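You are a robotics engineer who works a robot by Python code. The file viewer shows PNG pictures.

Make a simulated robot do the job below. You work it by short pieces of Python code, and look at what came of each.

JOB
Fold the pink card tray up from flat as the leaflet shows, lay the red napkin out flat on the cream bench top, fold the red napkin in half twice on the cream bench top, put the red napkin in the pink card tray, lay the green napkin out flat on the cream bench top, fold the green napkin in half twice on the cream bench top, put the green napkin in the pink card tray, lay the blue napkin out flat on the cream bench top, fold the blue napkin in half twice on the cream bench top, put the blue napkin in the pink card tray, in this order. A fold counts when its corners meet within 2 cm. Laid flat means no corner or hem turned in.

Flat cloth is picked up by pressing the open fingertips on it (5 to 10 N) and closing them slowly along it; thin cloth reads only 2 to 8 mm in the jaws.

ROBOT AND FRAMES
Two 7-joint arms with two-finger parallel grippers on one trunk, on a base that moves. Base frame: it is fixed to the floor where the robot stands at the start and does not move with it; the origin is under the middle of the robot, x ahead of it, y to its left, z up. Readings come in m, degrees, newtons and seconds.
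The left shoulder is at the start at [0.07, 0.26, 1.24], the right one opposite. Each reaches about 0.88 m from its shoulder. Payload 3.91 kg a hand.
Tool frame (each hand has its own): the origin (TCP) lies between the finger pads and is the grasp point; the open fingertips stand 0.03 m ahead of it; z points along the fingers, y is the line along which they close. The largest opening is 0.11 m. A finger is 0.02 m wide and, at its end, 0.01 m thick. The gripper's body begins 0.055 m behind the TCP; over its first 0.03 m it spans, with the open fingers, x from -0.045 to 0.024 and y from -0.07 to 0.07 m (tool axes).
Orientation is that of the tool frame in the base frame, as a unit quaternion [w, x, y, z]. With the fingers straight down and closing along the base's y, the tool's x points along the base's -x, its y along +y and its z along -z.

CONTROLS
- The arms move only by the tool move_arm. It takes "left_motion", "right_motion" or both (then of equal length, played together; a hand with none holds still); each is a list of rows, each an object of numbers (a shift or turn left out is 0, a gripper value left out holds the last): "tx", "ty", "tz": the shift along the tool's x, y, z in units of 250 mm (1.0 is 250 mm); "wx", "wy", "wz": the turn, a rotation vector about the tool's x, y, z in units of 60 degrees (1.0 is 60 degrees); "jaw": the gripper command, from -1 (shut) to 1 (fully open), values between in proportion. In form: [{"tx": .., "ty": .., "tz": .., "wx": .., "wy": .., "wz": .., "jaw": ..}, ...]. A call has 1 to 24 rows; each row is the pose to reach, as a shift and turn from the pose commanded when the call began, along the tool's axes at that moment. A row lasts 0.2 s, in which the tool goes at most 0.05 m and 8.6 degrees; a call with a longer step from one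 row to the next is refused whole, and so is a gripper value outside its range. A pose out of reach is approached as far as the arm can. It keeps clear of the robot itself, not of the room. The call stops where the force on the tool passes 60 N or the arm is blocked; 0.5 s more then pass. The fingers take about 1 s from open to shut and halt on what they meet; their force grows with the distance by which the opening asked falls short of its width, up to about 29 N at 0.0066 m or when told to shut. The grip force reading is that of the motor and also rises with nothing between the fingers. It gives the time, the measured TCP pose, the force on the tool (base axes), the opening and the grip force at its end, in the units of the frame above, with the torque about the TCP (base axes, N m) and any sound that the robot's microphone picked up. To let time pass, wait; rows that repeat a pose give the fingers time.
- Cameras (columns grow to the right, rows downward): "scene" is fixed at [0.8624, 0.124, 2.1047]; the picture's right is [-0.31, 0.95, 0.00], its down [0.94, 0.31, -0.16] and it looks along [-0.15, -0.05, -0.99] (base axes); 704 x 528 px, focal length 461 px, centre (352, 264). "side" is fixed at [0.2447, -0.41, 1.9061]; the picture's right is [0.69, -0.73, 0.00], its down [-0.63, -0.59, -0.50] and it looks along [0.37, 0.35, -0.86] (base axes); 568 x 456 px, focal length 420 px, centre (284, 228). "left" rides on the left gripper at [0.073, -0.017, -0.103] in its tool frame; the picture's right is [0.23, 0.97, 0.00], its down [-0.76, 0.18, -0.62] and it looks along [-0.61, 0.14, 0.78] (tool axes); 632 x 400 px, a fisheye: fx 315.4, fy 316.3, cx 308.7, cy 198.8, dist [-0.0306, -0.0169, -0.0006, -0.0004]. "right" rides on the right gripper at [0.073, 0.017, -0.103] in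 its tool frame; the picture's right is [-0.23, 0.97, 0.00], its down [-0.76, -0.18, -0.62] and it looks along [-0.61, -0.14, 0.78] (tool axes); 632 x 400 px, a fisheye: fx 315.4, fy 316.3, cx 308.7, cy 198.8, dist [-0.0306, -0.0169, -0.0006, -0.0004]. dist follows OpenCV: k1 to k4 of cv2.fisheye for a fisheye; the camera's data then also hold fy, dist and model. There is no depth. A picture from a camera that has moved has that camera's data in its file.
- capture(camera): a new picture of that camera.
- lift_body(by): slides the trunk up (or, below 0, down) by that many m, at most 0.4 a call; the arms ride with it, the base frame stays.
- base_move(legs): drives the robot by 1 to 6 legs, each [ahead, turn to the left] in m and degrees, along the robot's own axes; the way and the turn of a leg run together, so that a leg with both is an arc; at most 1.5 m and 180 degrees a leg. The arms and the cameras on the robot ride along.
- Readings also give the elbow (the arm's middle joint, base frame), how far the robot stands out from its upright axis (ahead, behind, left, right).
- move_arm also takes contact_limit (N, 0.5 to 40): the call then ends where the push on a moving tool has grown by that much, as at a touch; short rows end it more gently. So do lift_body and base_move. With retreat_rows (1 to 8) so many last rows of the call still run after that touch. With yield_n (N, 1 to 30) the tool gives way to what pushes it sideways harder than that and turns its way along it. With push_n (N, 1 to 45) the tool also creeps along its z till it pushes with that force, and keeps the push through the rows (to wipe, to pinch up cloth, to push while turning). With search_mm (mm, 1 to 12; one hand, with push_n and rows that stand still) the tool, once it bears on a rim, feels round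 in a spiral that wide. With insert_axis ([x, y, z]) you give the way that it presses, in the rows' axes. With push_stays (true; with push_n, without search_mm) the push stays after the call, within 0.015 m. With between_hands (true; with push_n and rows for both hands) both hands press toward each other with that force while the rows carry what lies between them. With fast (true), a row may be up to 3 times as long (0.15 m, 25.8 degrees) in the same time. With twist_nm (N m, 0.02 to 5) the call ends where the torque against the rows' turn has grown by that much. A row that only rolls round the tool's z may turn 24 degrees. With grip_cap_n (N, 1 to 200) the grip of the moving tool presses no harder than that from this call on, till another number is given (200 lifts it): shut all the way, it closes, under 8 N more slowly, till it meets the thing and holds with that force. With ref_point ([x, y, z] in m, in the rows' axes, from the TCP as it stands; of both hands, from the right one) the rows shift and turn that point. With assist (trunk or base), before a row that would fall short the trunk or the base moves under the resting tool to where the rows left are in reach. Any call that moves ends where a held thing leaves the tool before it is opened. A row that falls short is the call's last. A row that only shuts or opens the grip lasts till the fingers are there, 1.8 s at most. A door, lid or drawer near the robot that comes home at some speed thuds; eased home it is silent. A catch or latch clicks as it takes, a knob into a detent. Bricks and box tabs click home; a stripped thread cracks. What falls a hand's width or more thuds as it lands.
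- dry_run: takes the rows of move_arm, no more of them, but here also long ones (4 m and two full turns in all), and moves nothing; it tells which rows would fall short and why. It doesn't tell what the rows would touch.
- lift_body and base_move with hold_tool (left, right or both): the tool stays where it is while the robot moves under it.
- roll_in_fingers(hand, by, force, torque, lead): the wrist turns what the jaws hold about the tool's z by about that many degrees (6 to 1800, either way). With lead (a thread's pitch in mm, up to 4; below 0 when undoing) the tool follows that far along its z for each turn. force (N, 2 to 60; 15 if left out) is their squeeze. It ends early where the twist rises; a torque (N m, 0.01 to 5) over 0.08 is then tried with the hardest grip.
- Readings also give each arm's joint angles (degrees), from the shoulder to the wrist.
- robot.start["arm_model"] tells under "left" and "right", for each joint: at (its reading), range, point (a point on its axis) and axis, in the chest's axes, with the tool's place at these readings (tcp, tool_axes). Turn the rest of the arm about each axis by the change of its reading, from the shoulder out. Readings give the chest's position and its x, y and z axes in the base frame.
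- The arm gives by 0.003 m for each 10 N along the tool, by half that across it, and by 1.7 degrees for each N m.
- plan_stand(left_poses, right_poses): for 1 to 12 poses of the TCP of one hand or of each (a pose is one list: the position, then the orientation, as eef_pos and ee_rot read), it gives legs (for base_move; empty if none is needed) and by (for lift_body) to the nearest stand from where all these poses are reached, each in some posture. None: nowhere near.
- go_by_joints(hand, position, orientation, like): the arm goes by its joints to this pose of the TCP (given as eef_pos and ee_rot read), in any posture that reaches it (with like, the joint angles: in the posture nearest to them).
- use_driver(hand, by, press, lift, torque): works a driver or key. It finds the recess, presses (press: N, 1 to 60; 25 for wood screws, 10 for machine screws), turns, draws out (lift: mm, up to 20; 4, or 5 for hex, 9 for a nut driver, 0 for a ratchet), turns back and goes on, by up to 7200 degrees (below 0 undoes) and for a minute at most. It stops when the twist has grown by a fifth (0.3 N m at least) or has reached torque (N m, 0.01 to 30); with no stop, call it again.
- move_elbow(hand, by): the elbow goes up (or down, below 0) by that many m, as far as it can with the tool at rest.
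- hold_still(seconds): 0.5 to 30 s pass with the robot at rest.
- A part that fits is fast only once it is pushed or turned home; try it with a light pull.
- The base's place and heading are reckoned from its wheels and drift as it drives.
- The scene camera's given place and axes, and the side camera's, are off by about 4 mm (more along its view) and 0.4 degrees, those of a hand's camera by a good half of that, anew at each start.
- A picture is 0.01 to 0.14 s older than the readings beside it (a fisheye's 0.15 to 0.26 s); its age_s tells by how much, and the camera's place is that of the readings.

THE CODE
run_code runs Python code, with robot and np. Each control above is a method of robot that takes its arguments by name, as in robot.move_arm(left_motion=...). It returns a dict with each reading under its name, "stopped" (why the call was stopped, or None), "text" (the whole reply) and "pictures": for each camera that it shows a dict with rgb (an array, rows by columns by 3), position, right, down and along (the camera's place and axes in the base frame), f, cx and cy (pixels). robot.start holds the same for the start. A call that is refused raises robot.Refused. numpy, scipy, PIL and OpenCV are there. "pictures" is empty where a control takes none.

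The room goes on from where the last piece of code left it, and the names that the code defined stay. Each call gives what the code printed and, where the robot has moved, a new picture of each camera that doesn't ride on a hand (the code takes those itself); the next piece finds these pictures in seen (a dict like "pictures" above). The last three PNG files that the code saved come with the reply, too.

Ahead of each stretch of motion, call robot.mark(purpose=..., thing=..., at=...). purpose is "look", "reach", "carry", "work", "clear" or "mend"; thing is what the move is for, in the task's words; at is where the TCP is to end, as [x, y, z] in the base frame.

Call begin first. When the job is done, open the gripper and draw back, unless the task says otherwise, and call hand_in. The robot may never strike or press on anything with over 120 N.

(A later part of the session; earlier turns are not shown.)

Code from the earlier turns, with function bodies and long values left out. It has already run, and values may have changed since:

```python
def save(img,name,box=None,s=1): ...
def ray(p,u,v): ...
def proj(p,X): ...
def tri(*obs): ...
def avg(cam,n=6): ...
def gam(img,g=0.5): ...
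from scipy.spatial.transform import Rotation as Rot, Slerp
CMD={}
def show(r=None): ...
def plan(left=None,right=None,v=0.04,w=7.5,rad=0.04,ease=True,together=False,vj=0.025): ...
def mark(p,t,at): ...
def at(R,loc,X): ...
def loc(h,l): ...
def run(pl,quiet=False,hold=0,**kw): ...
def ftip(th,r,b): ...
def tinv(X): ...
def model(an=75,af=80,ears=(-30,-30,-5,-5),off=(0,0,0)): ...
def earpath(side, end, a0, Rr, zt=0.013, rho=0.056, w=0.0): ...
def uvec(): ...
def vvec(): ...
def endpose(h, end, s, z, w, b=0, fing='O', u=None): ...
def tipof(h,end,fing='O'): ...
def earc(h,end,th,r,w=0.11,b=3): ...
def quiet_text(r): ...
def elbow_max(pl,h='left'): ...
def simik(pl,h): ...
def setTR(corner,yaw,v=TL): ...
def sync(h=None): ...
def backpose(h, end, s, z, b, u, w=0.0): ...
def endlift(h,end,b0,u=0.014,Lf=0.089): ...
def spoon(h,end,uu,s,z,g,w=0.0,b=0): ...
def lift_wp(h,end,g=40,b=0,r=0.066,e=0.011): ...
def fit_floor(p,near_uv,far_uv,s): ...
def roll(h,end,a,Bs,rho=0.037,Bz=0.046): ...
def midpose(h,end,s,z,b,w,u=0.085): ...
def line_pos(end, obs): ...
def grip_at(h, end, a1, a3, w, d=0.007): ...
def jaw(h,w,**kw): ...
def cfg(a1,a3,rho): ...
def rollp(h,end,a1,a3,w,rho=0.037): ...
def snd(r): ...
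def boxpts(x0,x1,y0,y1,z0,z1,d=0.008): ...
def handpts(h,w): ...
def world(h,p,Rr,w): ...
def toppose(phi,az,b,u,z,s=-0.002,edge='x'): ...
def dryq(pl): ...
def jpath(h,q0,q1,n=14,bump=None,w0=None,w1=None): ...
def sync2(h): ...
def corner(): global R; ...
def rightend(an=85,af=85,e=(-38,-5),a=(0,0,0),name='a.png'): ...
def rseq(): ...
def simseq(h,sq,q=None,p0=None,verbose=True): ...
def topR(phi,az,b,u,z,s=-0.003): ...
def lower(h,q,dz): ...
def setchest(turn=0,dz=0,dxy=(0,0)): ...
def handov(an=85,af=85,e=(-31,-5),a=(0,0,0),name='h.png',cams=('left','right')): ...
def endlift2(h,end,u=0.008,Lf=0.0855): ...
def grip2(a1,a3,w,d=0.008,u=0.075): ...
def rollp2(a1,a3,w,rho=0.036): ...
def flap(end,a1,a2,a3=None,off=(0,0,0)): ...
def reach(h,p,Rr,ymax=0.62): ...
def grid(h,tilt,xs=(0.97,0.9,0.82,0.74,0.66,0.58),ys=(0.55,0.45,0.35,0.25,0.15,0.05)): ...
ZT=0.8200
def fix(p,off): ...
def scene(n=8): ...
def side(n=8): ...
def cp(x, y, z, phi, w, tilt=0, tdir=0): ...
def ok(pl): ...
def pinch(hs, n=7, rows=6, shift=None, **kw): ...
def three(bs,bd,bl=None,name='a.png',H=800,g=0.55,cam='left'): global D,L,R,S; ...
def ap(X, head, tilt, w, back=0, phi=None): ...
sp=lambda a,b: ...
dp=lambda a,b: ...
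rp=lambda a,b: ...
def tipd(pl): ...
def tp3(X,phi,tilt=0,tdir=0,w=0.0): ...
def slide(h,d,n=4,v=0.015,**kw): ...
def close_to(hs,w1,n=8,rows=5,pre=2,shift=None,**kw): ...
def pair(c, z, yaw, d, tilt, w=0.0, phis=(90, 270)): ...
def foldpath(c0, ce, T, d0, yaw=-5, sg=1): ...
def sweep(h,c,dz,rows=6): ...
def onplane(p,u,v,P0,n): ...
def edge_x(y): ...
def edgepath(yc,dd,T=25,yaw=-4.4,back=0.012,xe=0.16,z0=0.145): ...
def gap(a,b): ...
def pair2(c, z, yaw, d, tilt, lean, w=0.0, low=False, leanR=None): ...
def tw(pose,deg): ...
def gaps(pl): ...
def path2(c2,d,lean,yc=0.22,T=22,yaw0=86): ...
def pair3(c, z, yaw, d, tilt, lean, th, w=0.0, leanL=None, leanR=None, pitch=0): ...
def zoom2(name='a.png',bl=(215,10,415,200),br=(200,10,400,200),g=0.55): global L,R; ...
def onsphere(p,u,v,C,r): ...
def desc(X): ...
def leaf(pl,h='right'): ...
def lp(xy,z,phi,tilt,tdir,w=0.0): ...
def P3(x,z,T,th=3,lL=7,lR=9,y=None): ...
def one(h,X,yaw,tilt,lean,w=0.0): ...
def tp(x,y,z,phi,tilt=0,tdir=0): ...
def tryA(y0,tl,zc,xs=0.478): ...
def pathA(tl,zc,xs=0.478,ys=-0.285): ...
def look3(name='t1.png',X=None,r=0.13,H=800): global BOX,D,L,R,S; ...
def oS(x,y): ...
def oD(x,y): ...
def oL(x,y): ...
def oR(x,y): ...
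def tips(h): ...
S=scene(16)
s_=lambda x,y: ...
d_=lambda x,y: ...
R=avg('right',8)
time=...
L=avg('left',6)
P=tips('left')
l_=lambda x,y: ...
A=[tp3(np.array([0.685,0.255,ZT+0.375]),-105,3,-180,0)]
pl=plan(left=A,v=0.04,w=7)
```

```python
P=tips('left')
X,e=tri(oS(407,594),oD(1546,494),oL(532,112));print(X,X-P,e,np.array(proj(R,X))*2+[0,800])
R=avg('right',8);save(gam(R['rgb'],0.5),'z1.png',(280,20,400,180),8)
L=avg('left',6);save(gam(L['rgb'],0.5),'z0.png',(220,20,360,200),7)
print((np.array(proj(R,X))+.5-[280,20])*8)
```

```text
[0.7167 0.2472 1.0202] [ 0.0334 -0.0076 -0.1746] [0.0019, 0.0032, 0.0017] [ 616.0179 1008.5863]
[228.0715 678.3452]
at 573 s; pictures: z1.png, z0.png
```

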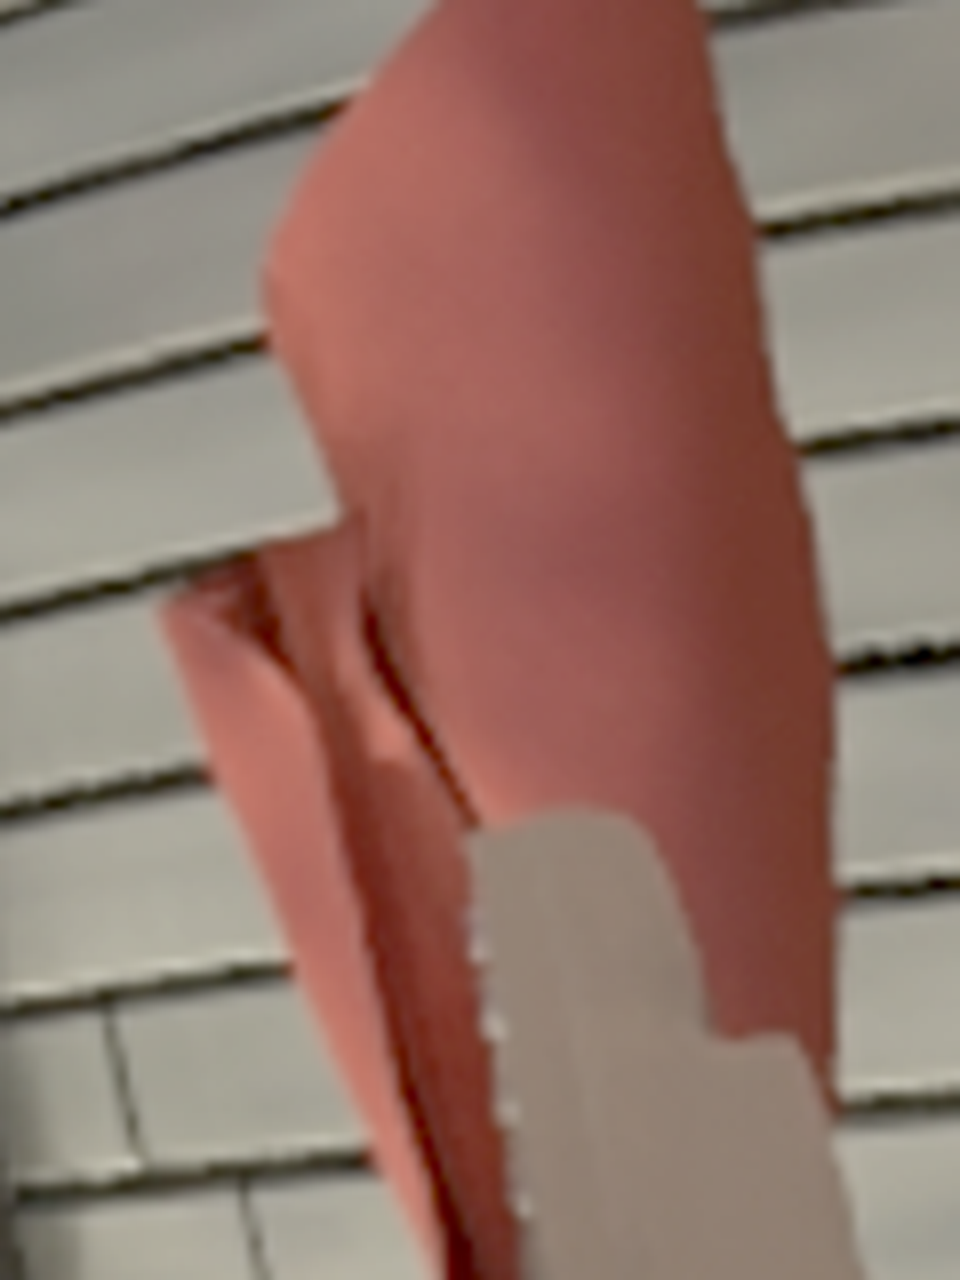

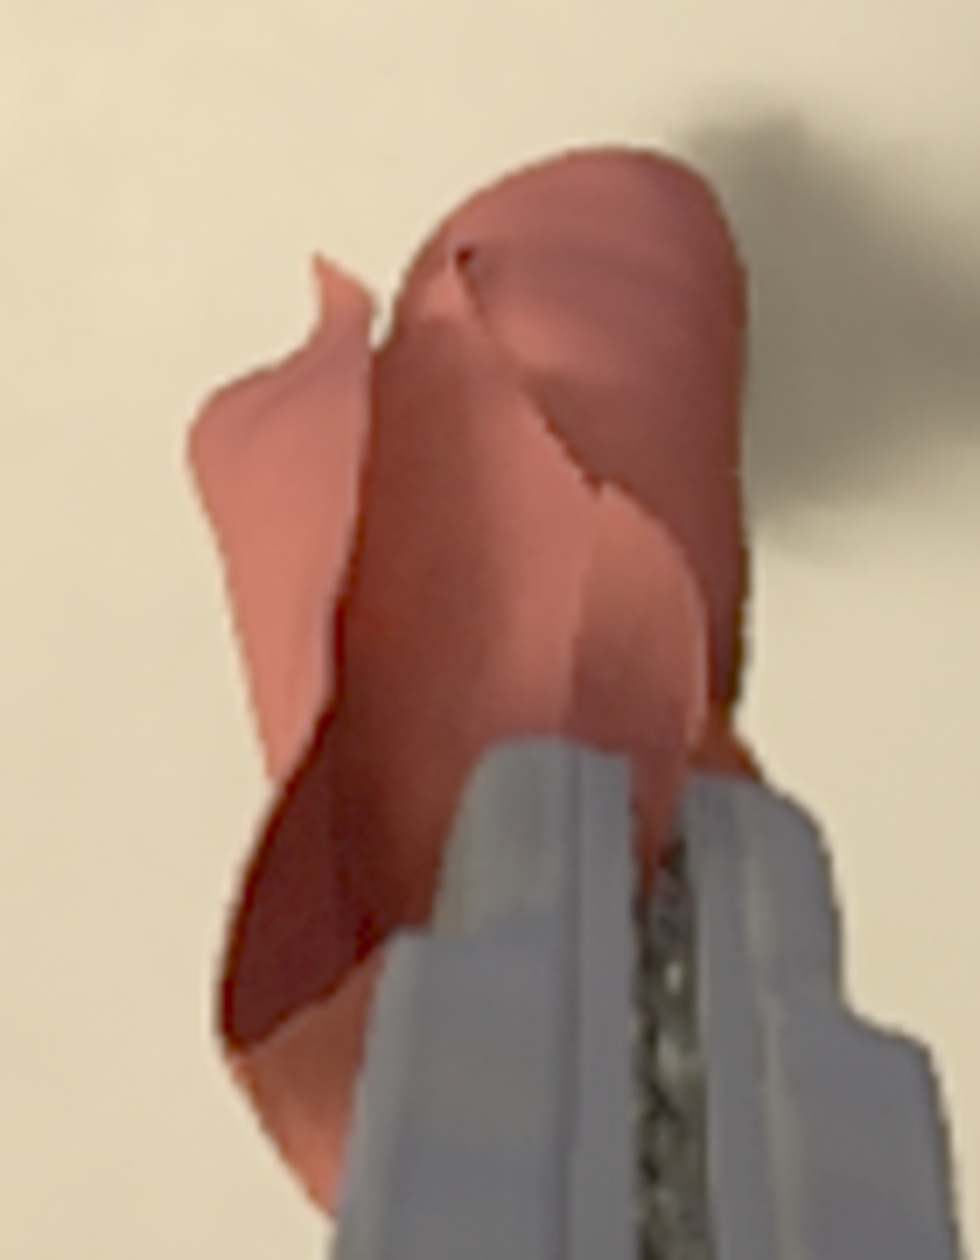

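```python
l_=lambda x,y:(L,220+x/7-0.5,20+y/7-0.5)
r_=lambda x,y:(R,280+x/8-0.5,20+y/8-0.5)
for nm,obs in (('corner',(l_(318,255),r_(205,610))),('cornerD',(l_(318,255),r_(205,610),oD(1546,494))),('kink',(l_(375,310),r_(305,705))),('kinkD',(l_(375,310),r_(305,705),oD(1520,478))),('bulge',(l_(190,440),r_(160,610))),('other',(l_(458,250),r_(372,600))),('otherD',(l_(458,250),oD(1480,495))),('rollbottom',(l_(450,205),r_(265,270)))):
    X,e=tri(*obs);print(nm,X,e,((np.array(proj(R,X))+.5-[280,20])*8).round())
```

```text
corner [0.7184 0.2479 1.0115] [0.0002, 0.0002] [203. 610.]
cornerD [0.7185 0.2505 1.013 ] [0.0029, 0.0017, 0.004] [215. 620.]
kink [0.7103 0.2534 1.0254] [0.0004, 0.0004] [308. 704.]
kinkD [0.7105 0.2542 1.0259] [0.0009, 0.0008, 0.0012] [310. 708.]
bulge [0.7403 0.2755 1.0099] [0.0, 0.0] [160. 610.]
other [0.6976 0.2484 1.0145] [0.0009, 0.0009] [364. 601.]
otherD [0.6944 0.2454 1.0396] [0.0044, 0.0044] [424. 810.]
rollbottom [0.7007 0.2492 0.9733] [0.0003, 0.0003] [267. 270.]
at 573 s; pictures: none, as the robot has not moved
```

```python
def grab(C,hd,tilt,w,back,phi,off=0.0,ct=(0.005,0,0.009)):
    # pose with corner C at tool point ct, the jaws' middle 'off' to the right of the heading
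    p,Rr,w=ap(np.zeros(3),hd,tilt,w,0,phi=phi);n=np.array([np.sin(np.radians(hd)),-np.cos(np.radians(hd)),0])
    return (at(Rr,np.array(ct)+[0,0,back],np.array(C)+n*off),Rr,w)
C=np.array([0.7184,0.248,1.0125])
B=[grab(C,56,70,0.03,0.07,236,0.005),grab(C,56,70,0.03,0.036,236,0.005)]
pl=plan(right=B,v=0.03);print(dryq(pl)[:200],leaf(pl),min(gap(CMD['left'],x) for x in pl['right']))
if ok(pl):
    mark('mend','red napkin',B[-1][0])
    run(pl)
zoom2('z1.png',bl=(200,10,400,200),br=(210,20,410,210))
```

```text
every row is in reach 0.235 0.1141574770469822
t 575.0 stopped None {}
left [0.6849 0.2549 1.2246] z [-0.05   0.007 -0.999] phi -104.9 F [0.1, -0.4, 0.3] w 0.0021 g 10.8 
    q [124.2, 6.2, -111.1, 113.3, -61.0, 27.6, -101.3] el [0.6029, 0.4622, 1.5756]
right [0.7009 0.212  1.0328] z [ 0.526  0.781 -0.335] phi -124.8 F [-0.5, 0.1, -0.3] w 0.0309 g 0.0 
    q [27.5, 28.1, -82.9, 123.1, 29.5, -44.3, 24.1] el [0.6083, -0.2416, 1.0645]
at 575 s; pictures: scene, side, z1.png
```

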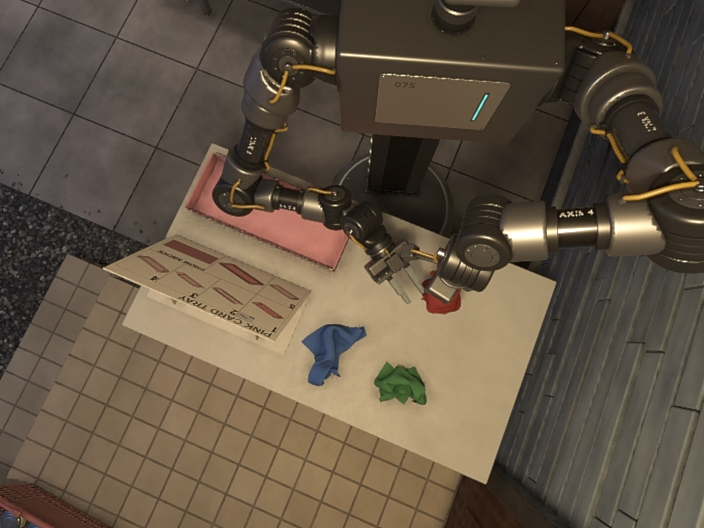

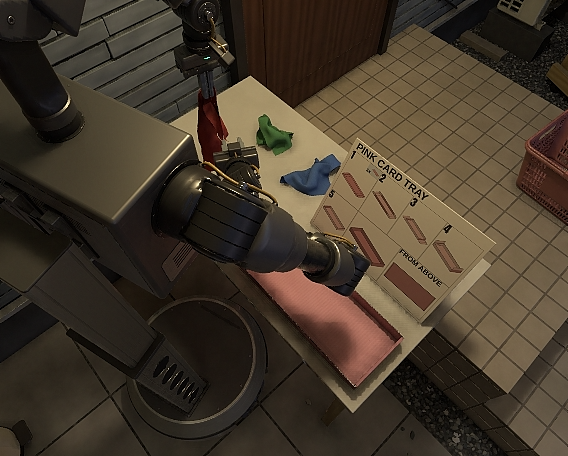

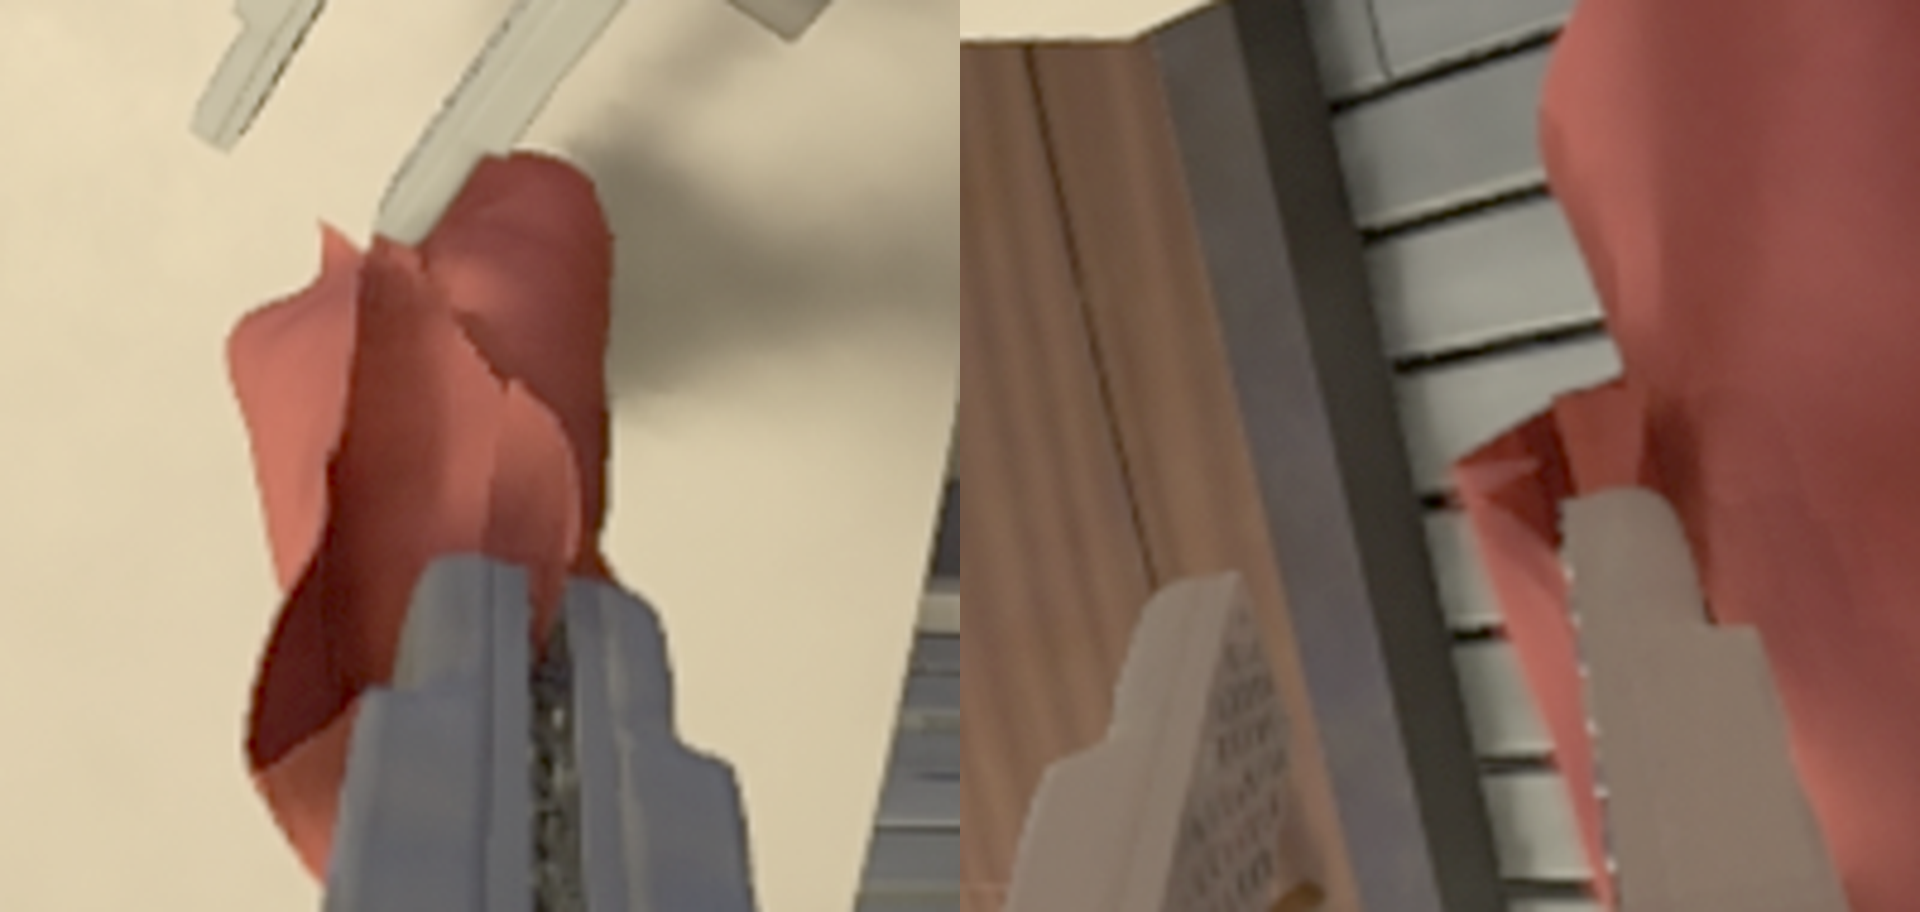

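```python
B=[grab(C,56,70,0.03,0.024,236,0.0015),grab(C,56,70,0.03,0.0,236,0.001)]
mark('mend','red napkin',B[-1][0])
run(plan(right=B,v=0.012),quiet=True)
zoom2('z0.png',bl=(200,10,400,200),br=(210,20,410,210))
```

```text
at 578 s; pictures: scene, side, z0.png
```

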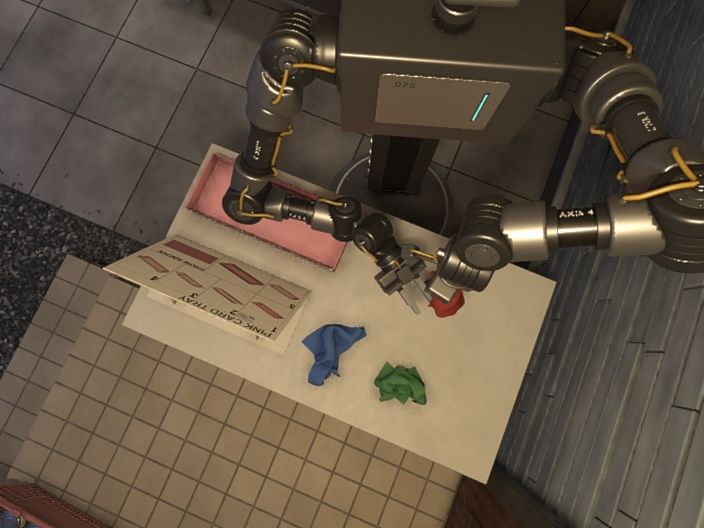

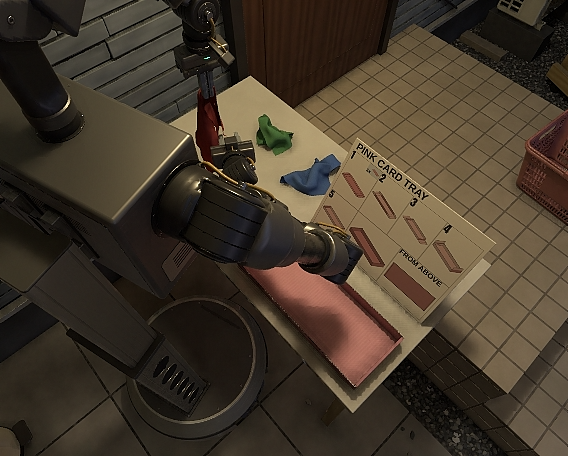

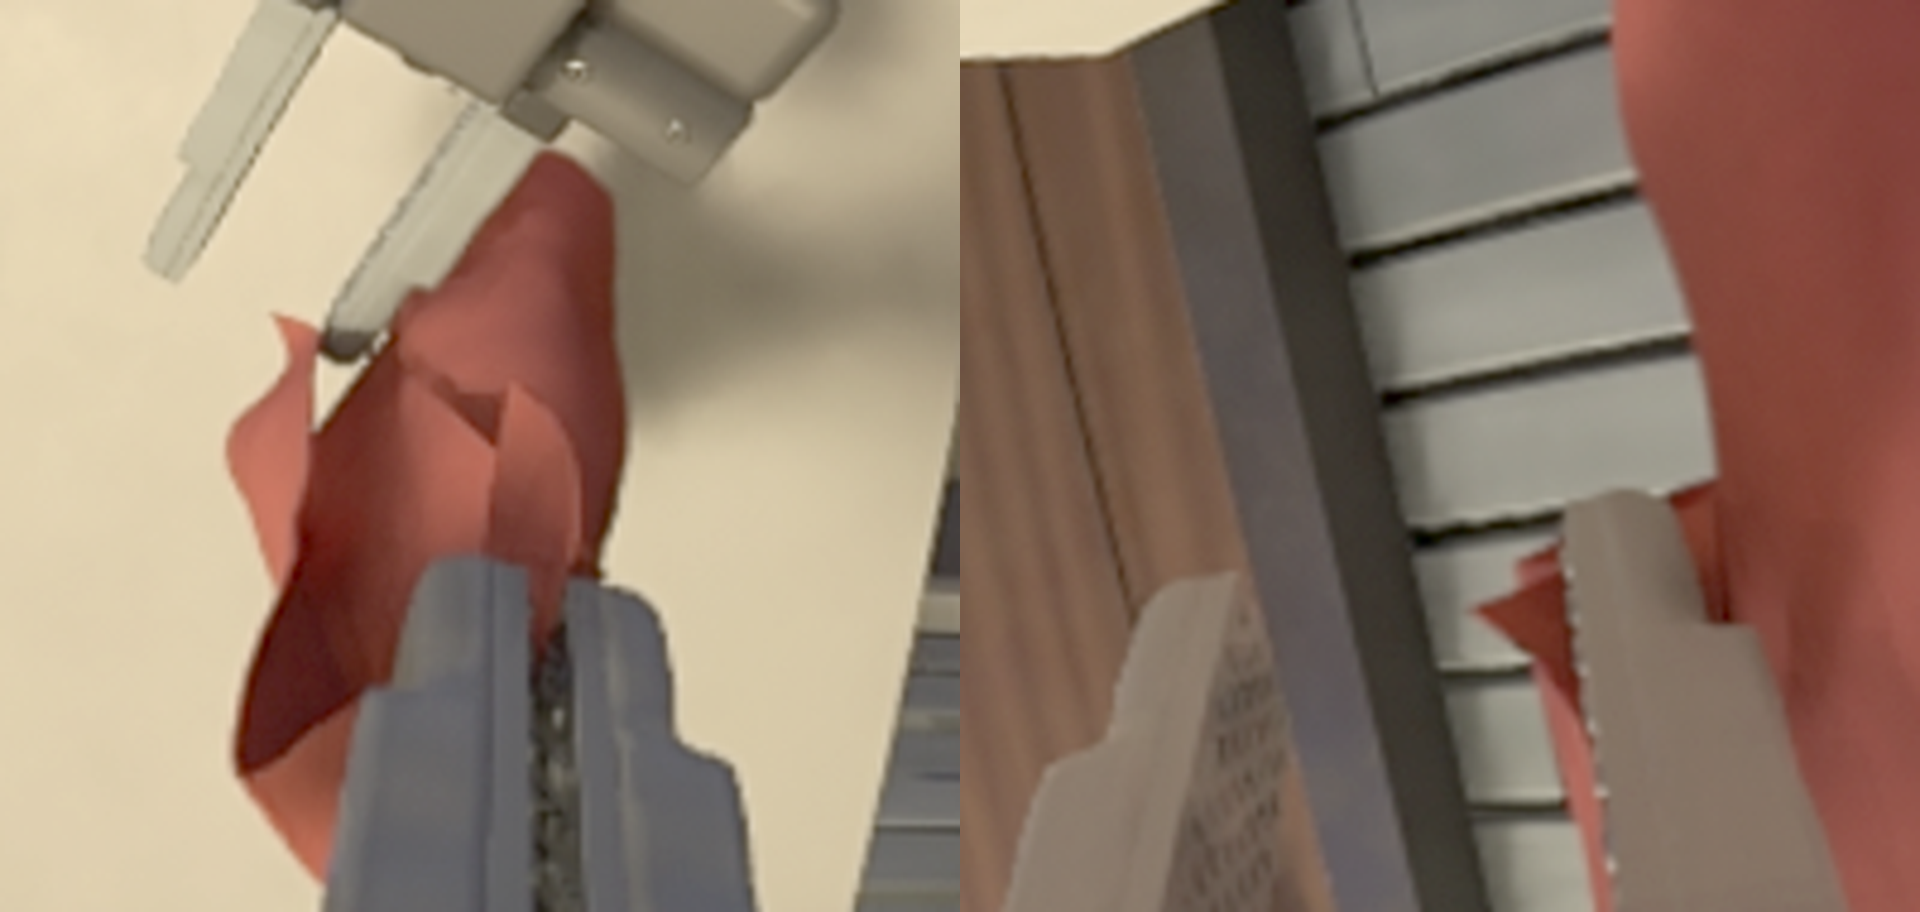

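```python
p,Rr,w=CMD['right']
sg=1 if Rr.apply([0,1,0])[0]<0 else -1
lt=np.array([0,sg*0.0175,0.03]);T=p+Rr.apply(lt);print(T)
def swing(a,d=(0,0,0)):
    R2=Rot.from_euler('z',a,degrees=True)*Rr;return (at(R2,lt,T+np.array(d)),R2,w)
B=[swing(8,(0,0.002,0)),swing(16,(0.001,0.005,0)),swing(22,(0.003,0.007,0))]
pl=plan(right=B,v=0.02,w=4);print(dryq(pl)[:200],leaf(pl))
if ok(pl):
    mark('mend','red napkin',B[-1][0]);run(pl)
zoom2('z0.png',bl=(200,10,400,200),br=(210,20,410,210))
```

```text
[0.7167 0.275  1.01  ]
every row is in reach 0.188
t 580.1 stopped None {}
left [0.685  0.2549 1.2246] z [-0.05   0.007 -0.999] phi -104.9 F [-0.3, -0.6, -0.5] w 0.0021 g 10.8 
    q [124.2, 6.2, -111.1, 113.3, -61.0, 27.6, -101.3] el [0.6029, 0.4622, 1.5756]
right [0.733  0.2491 1.0213] z [ 0.2    0.919 -0.341] phi -102.1 F [-0.2, -0.7, -0.1] w 0.0309 g 0.1 
    q [45.1, 30.2, -85.5, 109.4, -1.8, -21.1, 50.8] el [0.6875, -0.2316, 1.1273]
at 580 s; pictures: scene, side, z0.png
```

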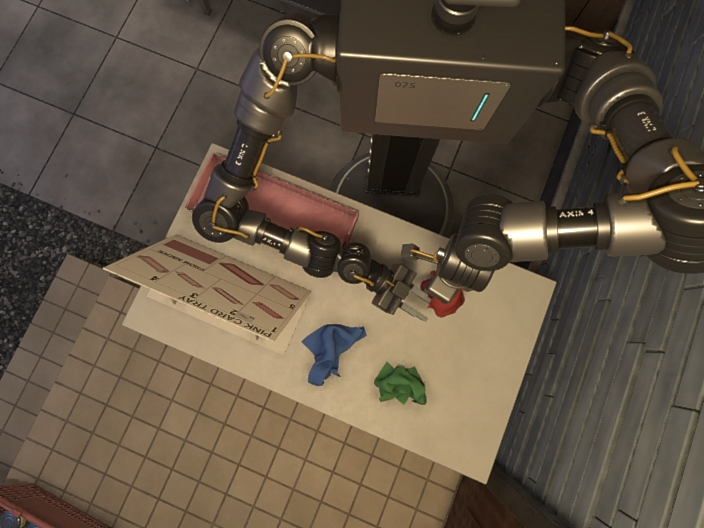

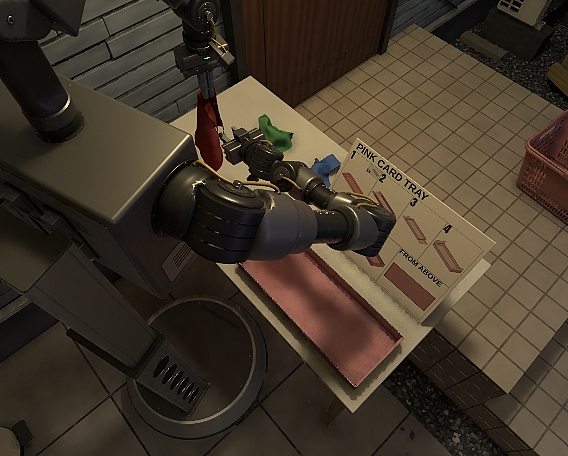

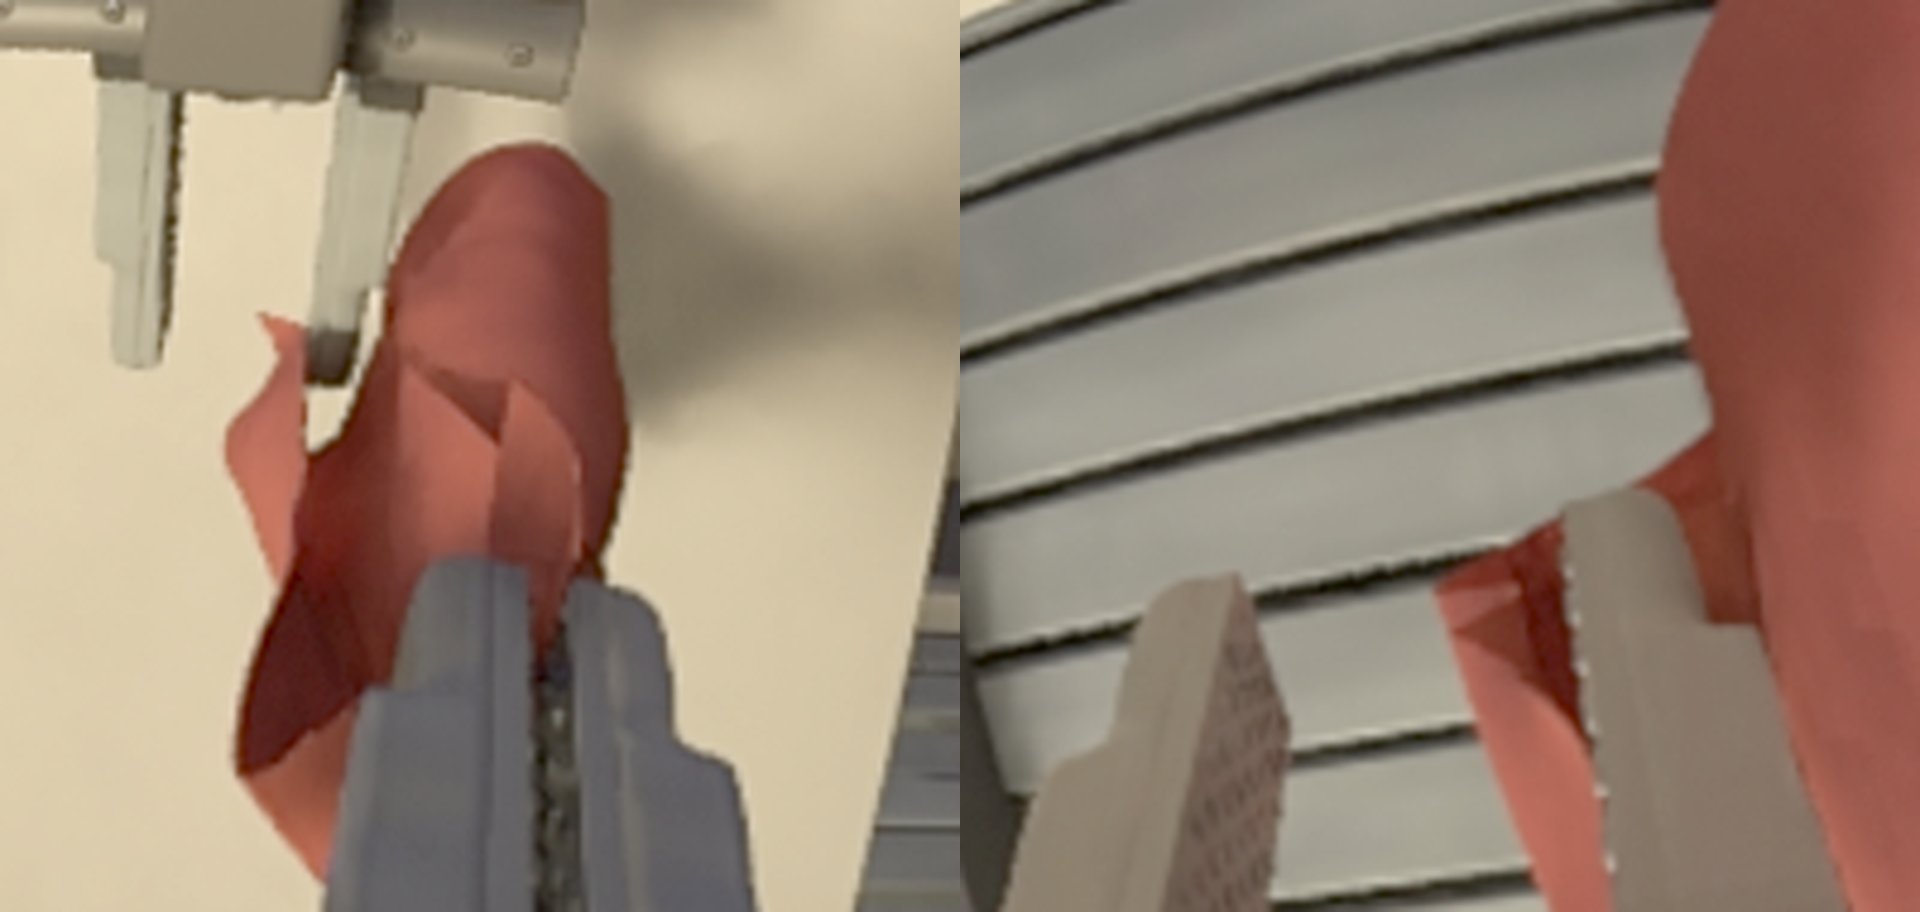

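```python
X,e=tri((L,200+260/4.8-.5,10+313/4.8-.5),(R,210+492/4.8-.5,20+630/4.8-.5))
p,Rr,w=CMD['right'];c=Rr.inv().apply(X-p);print(X,e,c)
d=np.array([np.clip(c[0]-0.005,-0.008,0.008),sg*0.002,np.clip(c[2]-0.009,0,0.011)]);print(d)
B=[(p+Rr.apply(d),Rr,w)]
mark('mend','red napkin',B[-1][0]);run(plan(right=B,v=0.008),quiet=True)
zoom2('z0.png',bl=(200,10,400,200),br=(210,20,410,210))
jaw('right',0);show()
zoom2('z1.png',bl=(200,10,400,200),br=(210,20,410,210))
```

```text
[0.7323 0.2675 1.0104] [0.0005, 0.0005] [0.0036 0.0021 0.019 ]
[-0.0014  0.002   0.01  ]
t 582.0 stopped None {}
left [0.6848 0.2549 1.2247] z [-0.05   0.007 -0.999] phi -104.9 F [-0.3, -0.8, -0.8] w 0.0021 g 10.8 
    q [124.2, 6.2, -111.1, 113.3, -61.0, 27.6, -101.3] el [0.6029, 0.4622, 1.5756]
right [0.731  0.2585 1.0182] z [ 0.202  0.918 -0.341] phi -102.0 F [-1.2, 0.9, 0.1] w 0.0017 g 28.9 
    q [44.9, 28.7, -85.4, 108.2, -1.8, -21.5, 50.7] el [0.6864, -0.2242, 1.129]
at 583 s; pictures: scene, side, z0.png, z1.png
```

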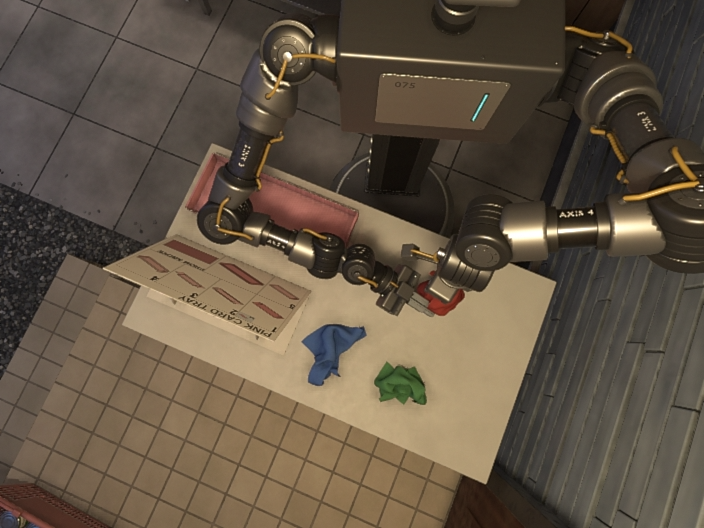

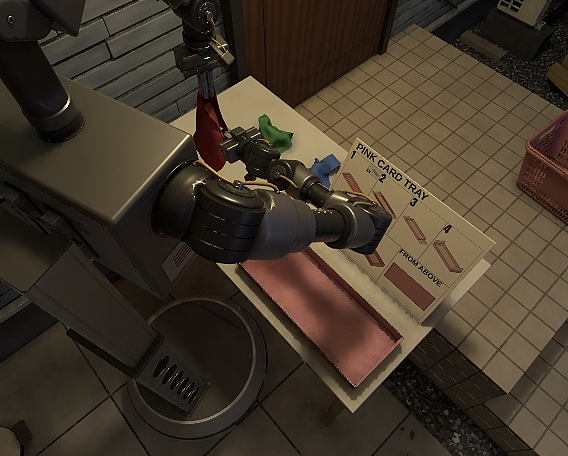

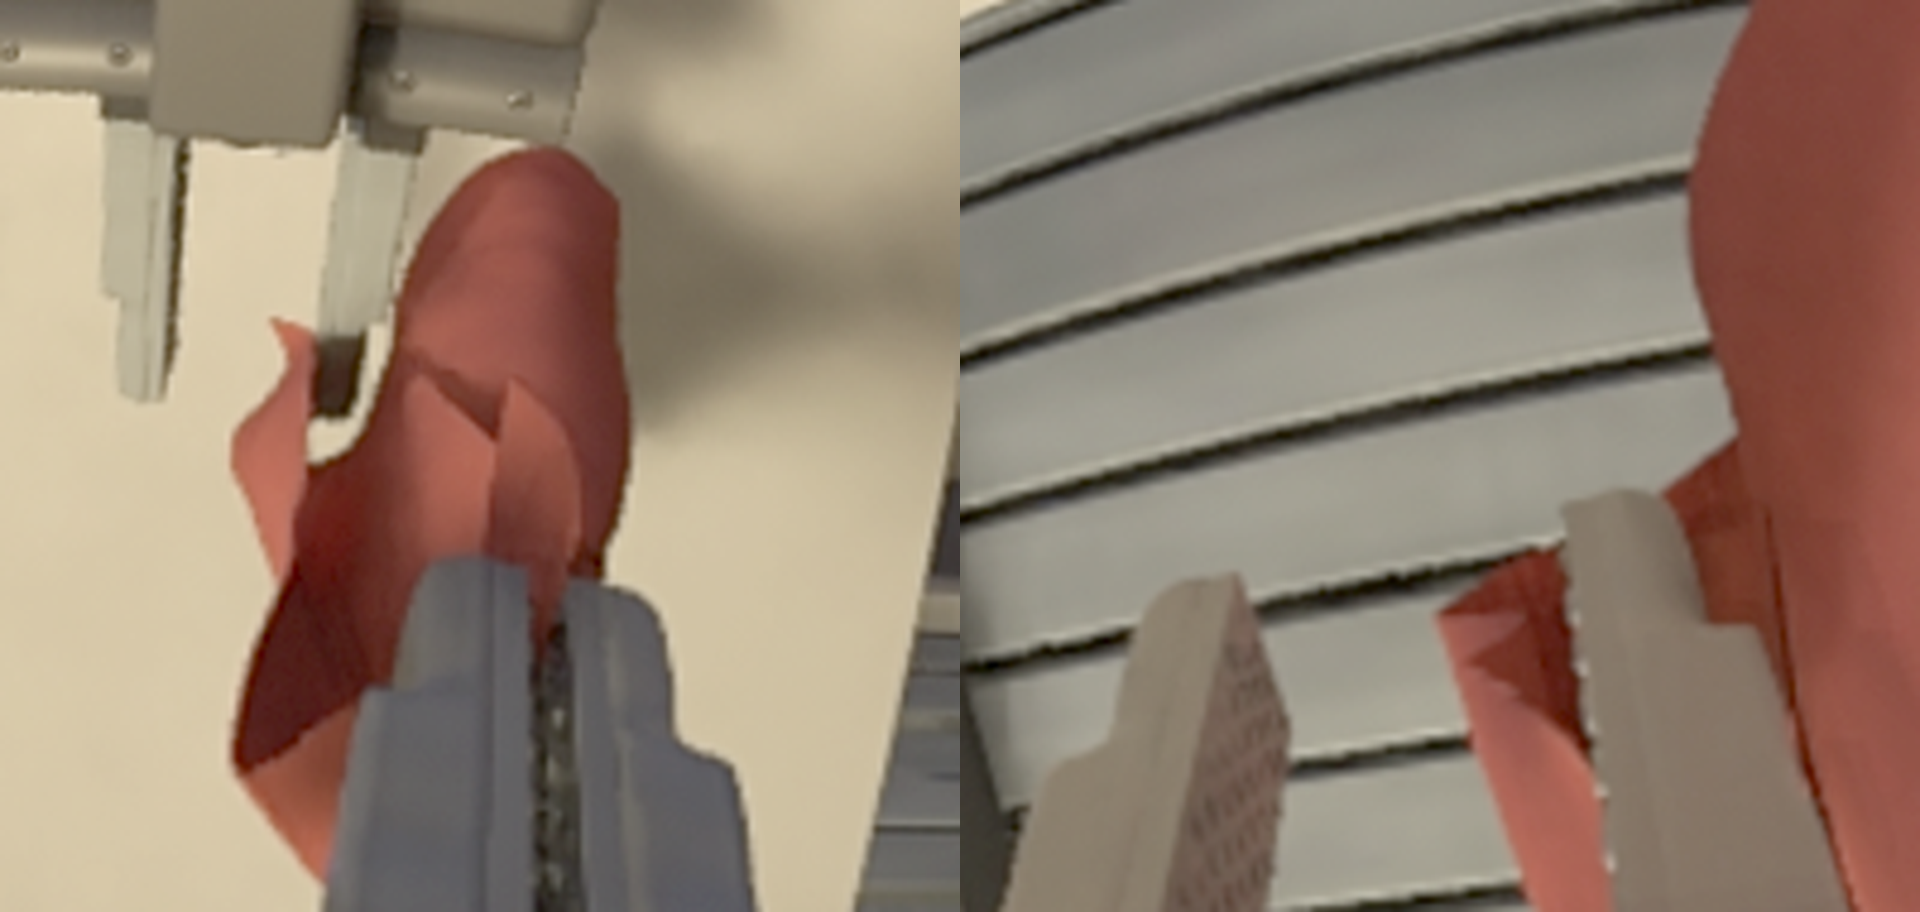

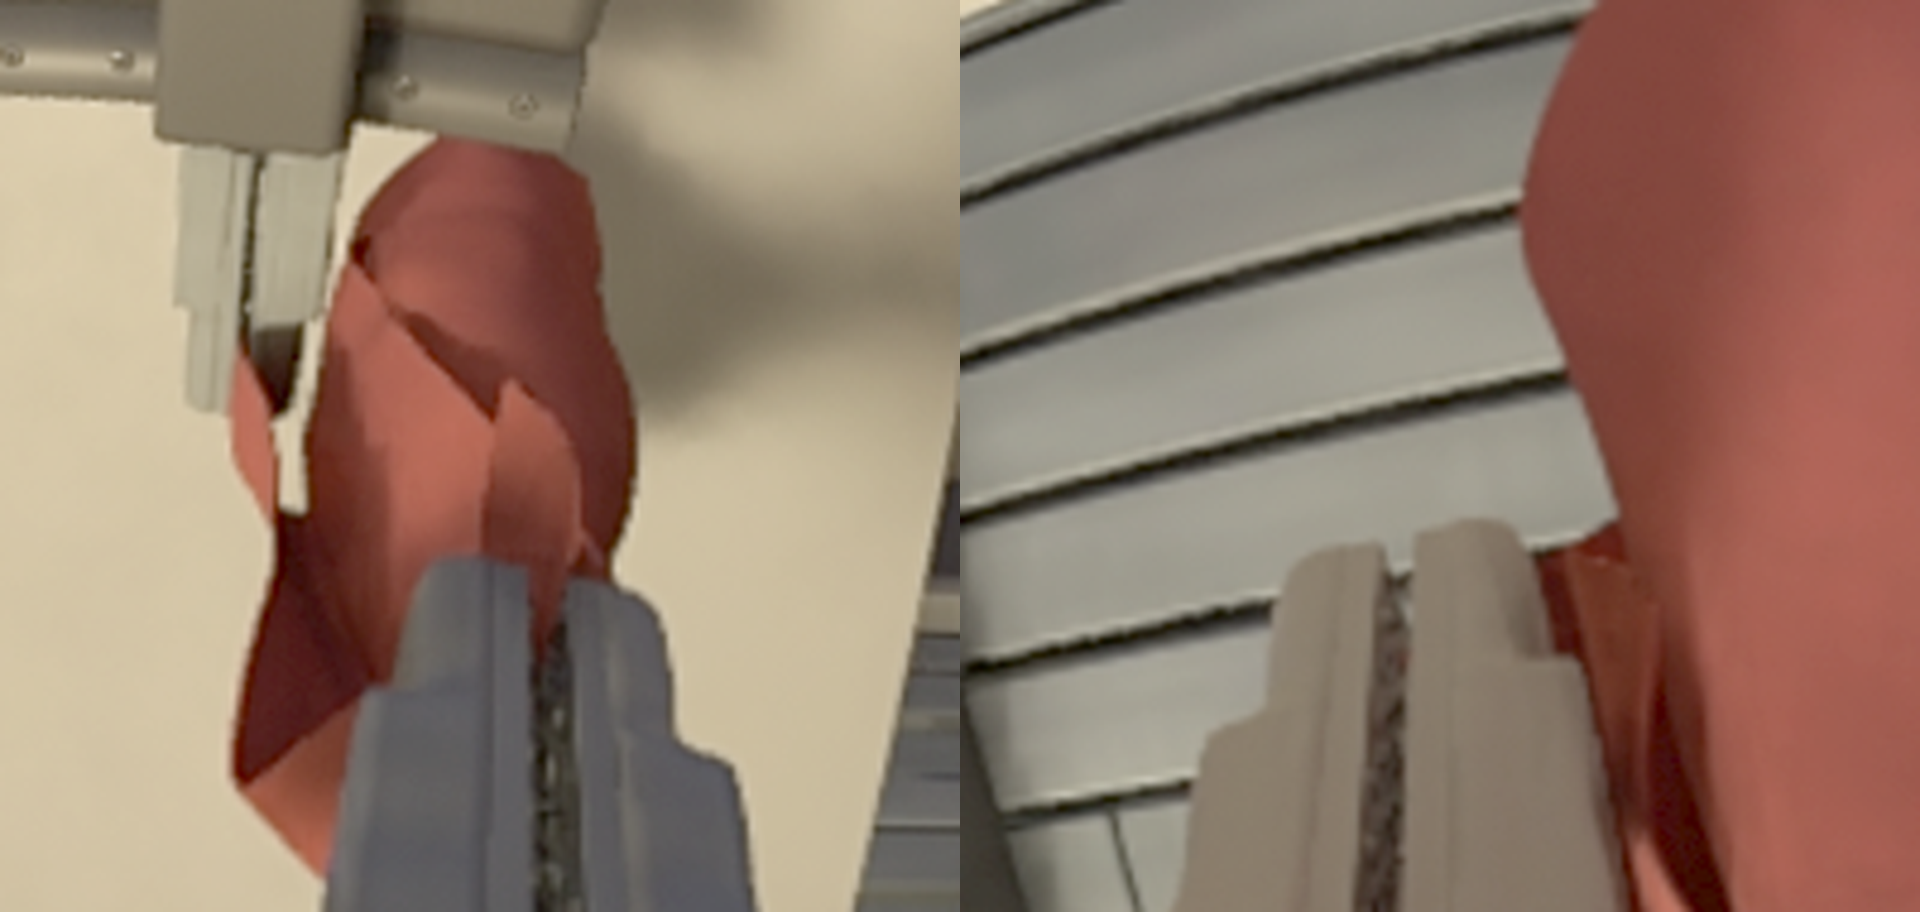

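```python
def T3(x,y,z,phi,tilt=0,tdir=0,w=0.0): return tp3(np.array([x,y,ZT+z]),phi,tilt,tdir,w)
Rp=[T3(0.735,0.19,0.22,260,55,80),T3(0.72,0.10,0.30,264,32,80),T3(0.71,0.065,0.375,266,15,80)]
Lp=[T3(0.69,0.27,0.35,-105),T3(0.70,0.27,0.30,-100),T3(0.70,0.235,0.275,-90)]
pl=plan(left=Lp,right=Rp,v=0.035,together=True);print(dryq(pl)[:300],gaps(pl),leaf(pl),tipd(pl),simik(pl,'left'),simik(pl,'right')[1])
```

```text
every row is in reach 0.058 0.189 [0.185, 0.168, 0.158, 0.149, 0.144, 0.147, 0.158, 0.17, 0.181, 0.191, 0.197] (array([0.47, 0.47, 0.47, 0.47, 0.47, 0.47, 0.47, 0.46, 0.45, 0.44, 0.44]), array([ 112.,    1., -116.,  110.,  -59.,   12.,  -86.])) [109.  34. -89. 137. -74.  11. 124.]
at 583 s; pictures: scene, side
```

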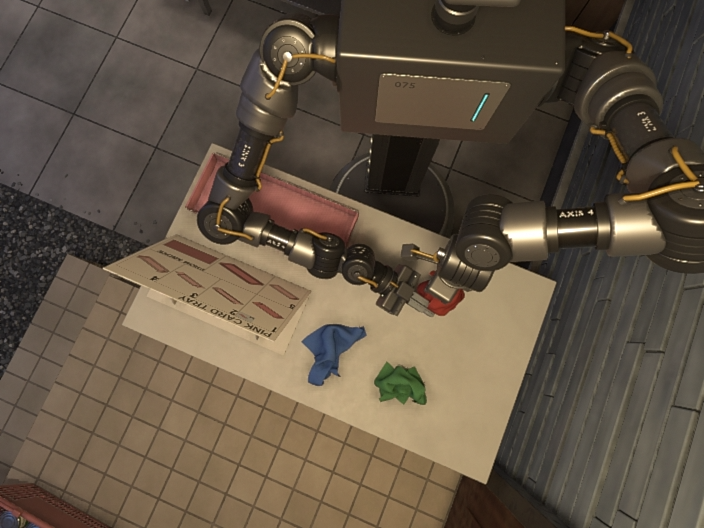

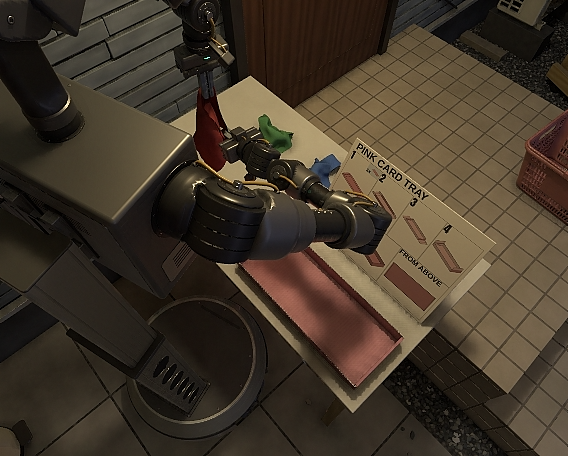

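```python
Lp=[T3(0.69,0.265,0.35,-108),T3(0.70,0.26,0.305,-114),T3(0.705,0.222,0.285,-120)]
pl=plan(left=Lp,right=Rp,v=0.035,together=True);print(gaps(pl),tipd(pl))
if ok(pl) and gaps(pl)>0.02:
    mark('mend','red napkin',Rp[-1][0]);run(pl)
look3(X=(tips('left')+tips('right'))/2-[0,0,0.1],r=0.19,H=950)
```

```text
0.037 [0.185, 0.168, 0.156, 0.146, 0.14, 0.141, 0.149, 0.159, 0.167, 0.175, 0.181]
t 585.4 stopped None {}
left [0.7035 0.2214 1.1369] z [ 0.003  0.002 -1.   ] phi -120.1 F [-0.8, -2.0, 1.1] w 0.0024 g 11.5 
    q [114.8, -1.6, -117.1, 109.2, -56.5, 14.8, -114.4] el [0.6396, 0.417, 1.5185]
right [0.7091 0.0555 1.2238] z [ 0.048  0.258 -0.965] phi -94.3 F [1.3, 3.1, -2.4] w 0.0017 g 29.1 
    q [112.8, 34.4, -94.1, 137.3, -69.8, 9.6, 124.5] el [0.7539, -0.2394, 1.4983]
at 588 s; pictures: scene, side, t1.png, h1.png
```

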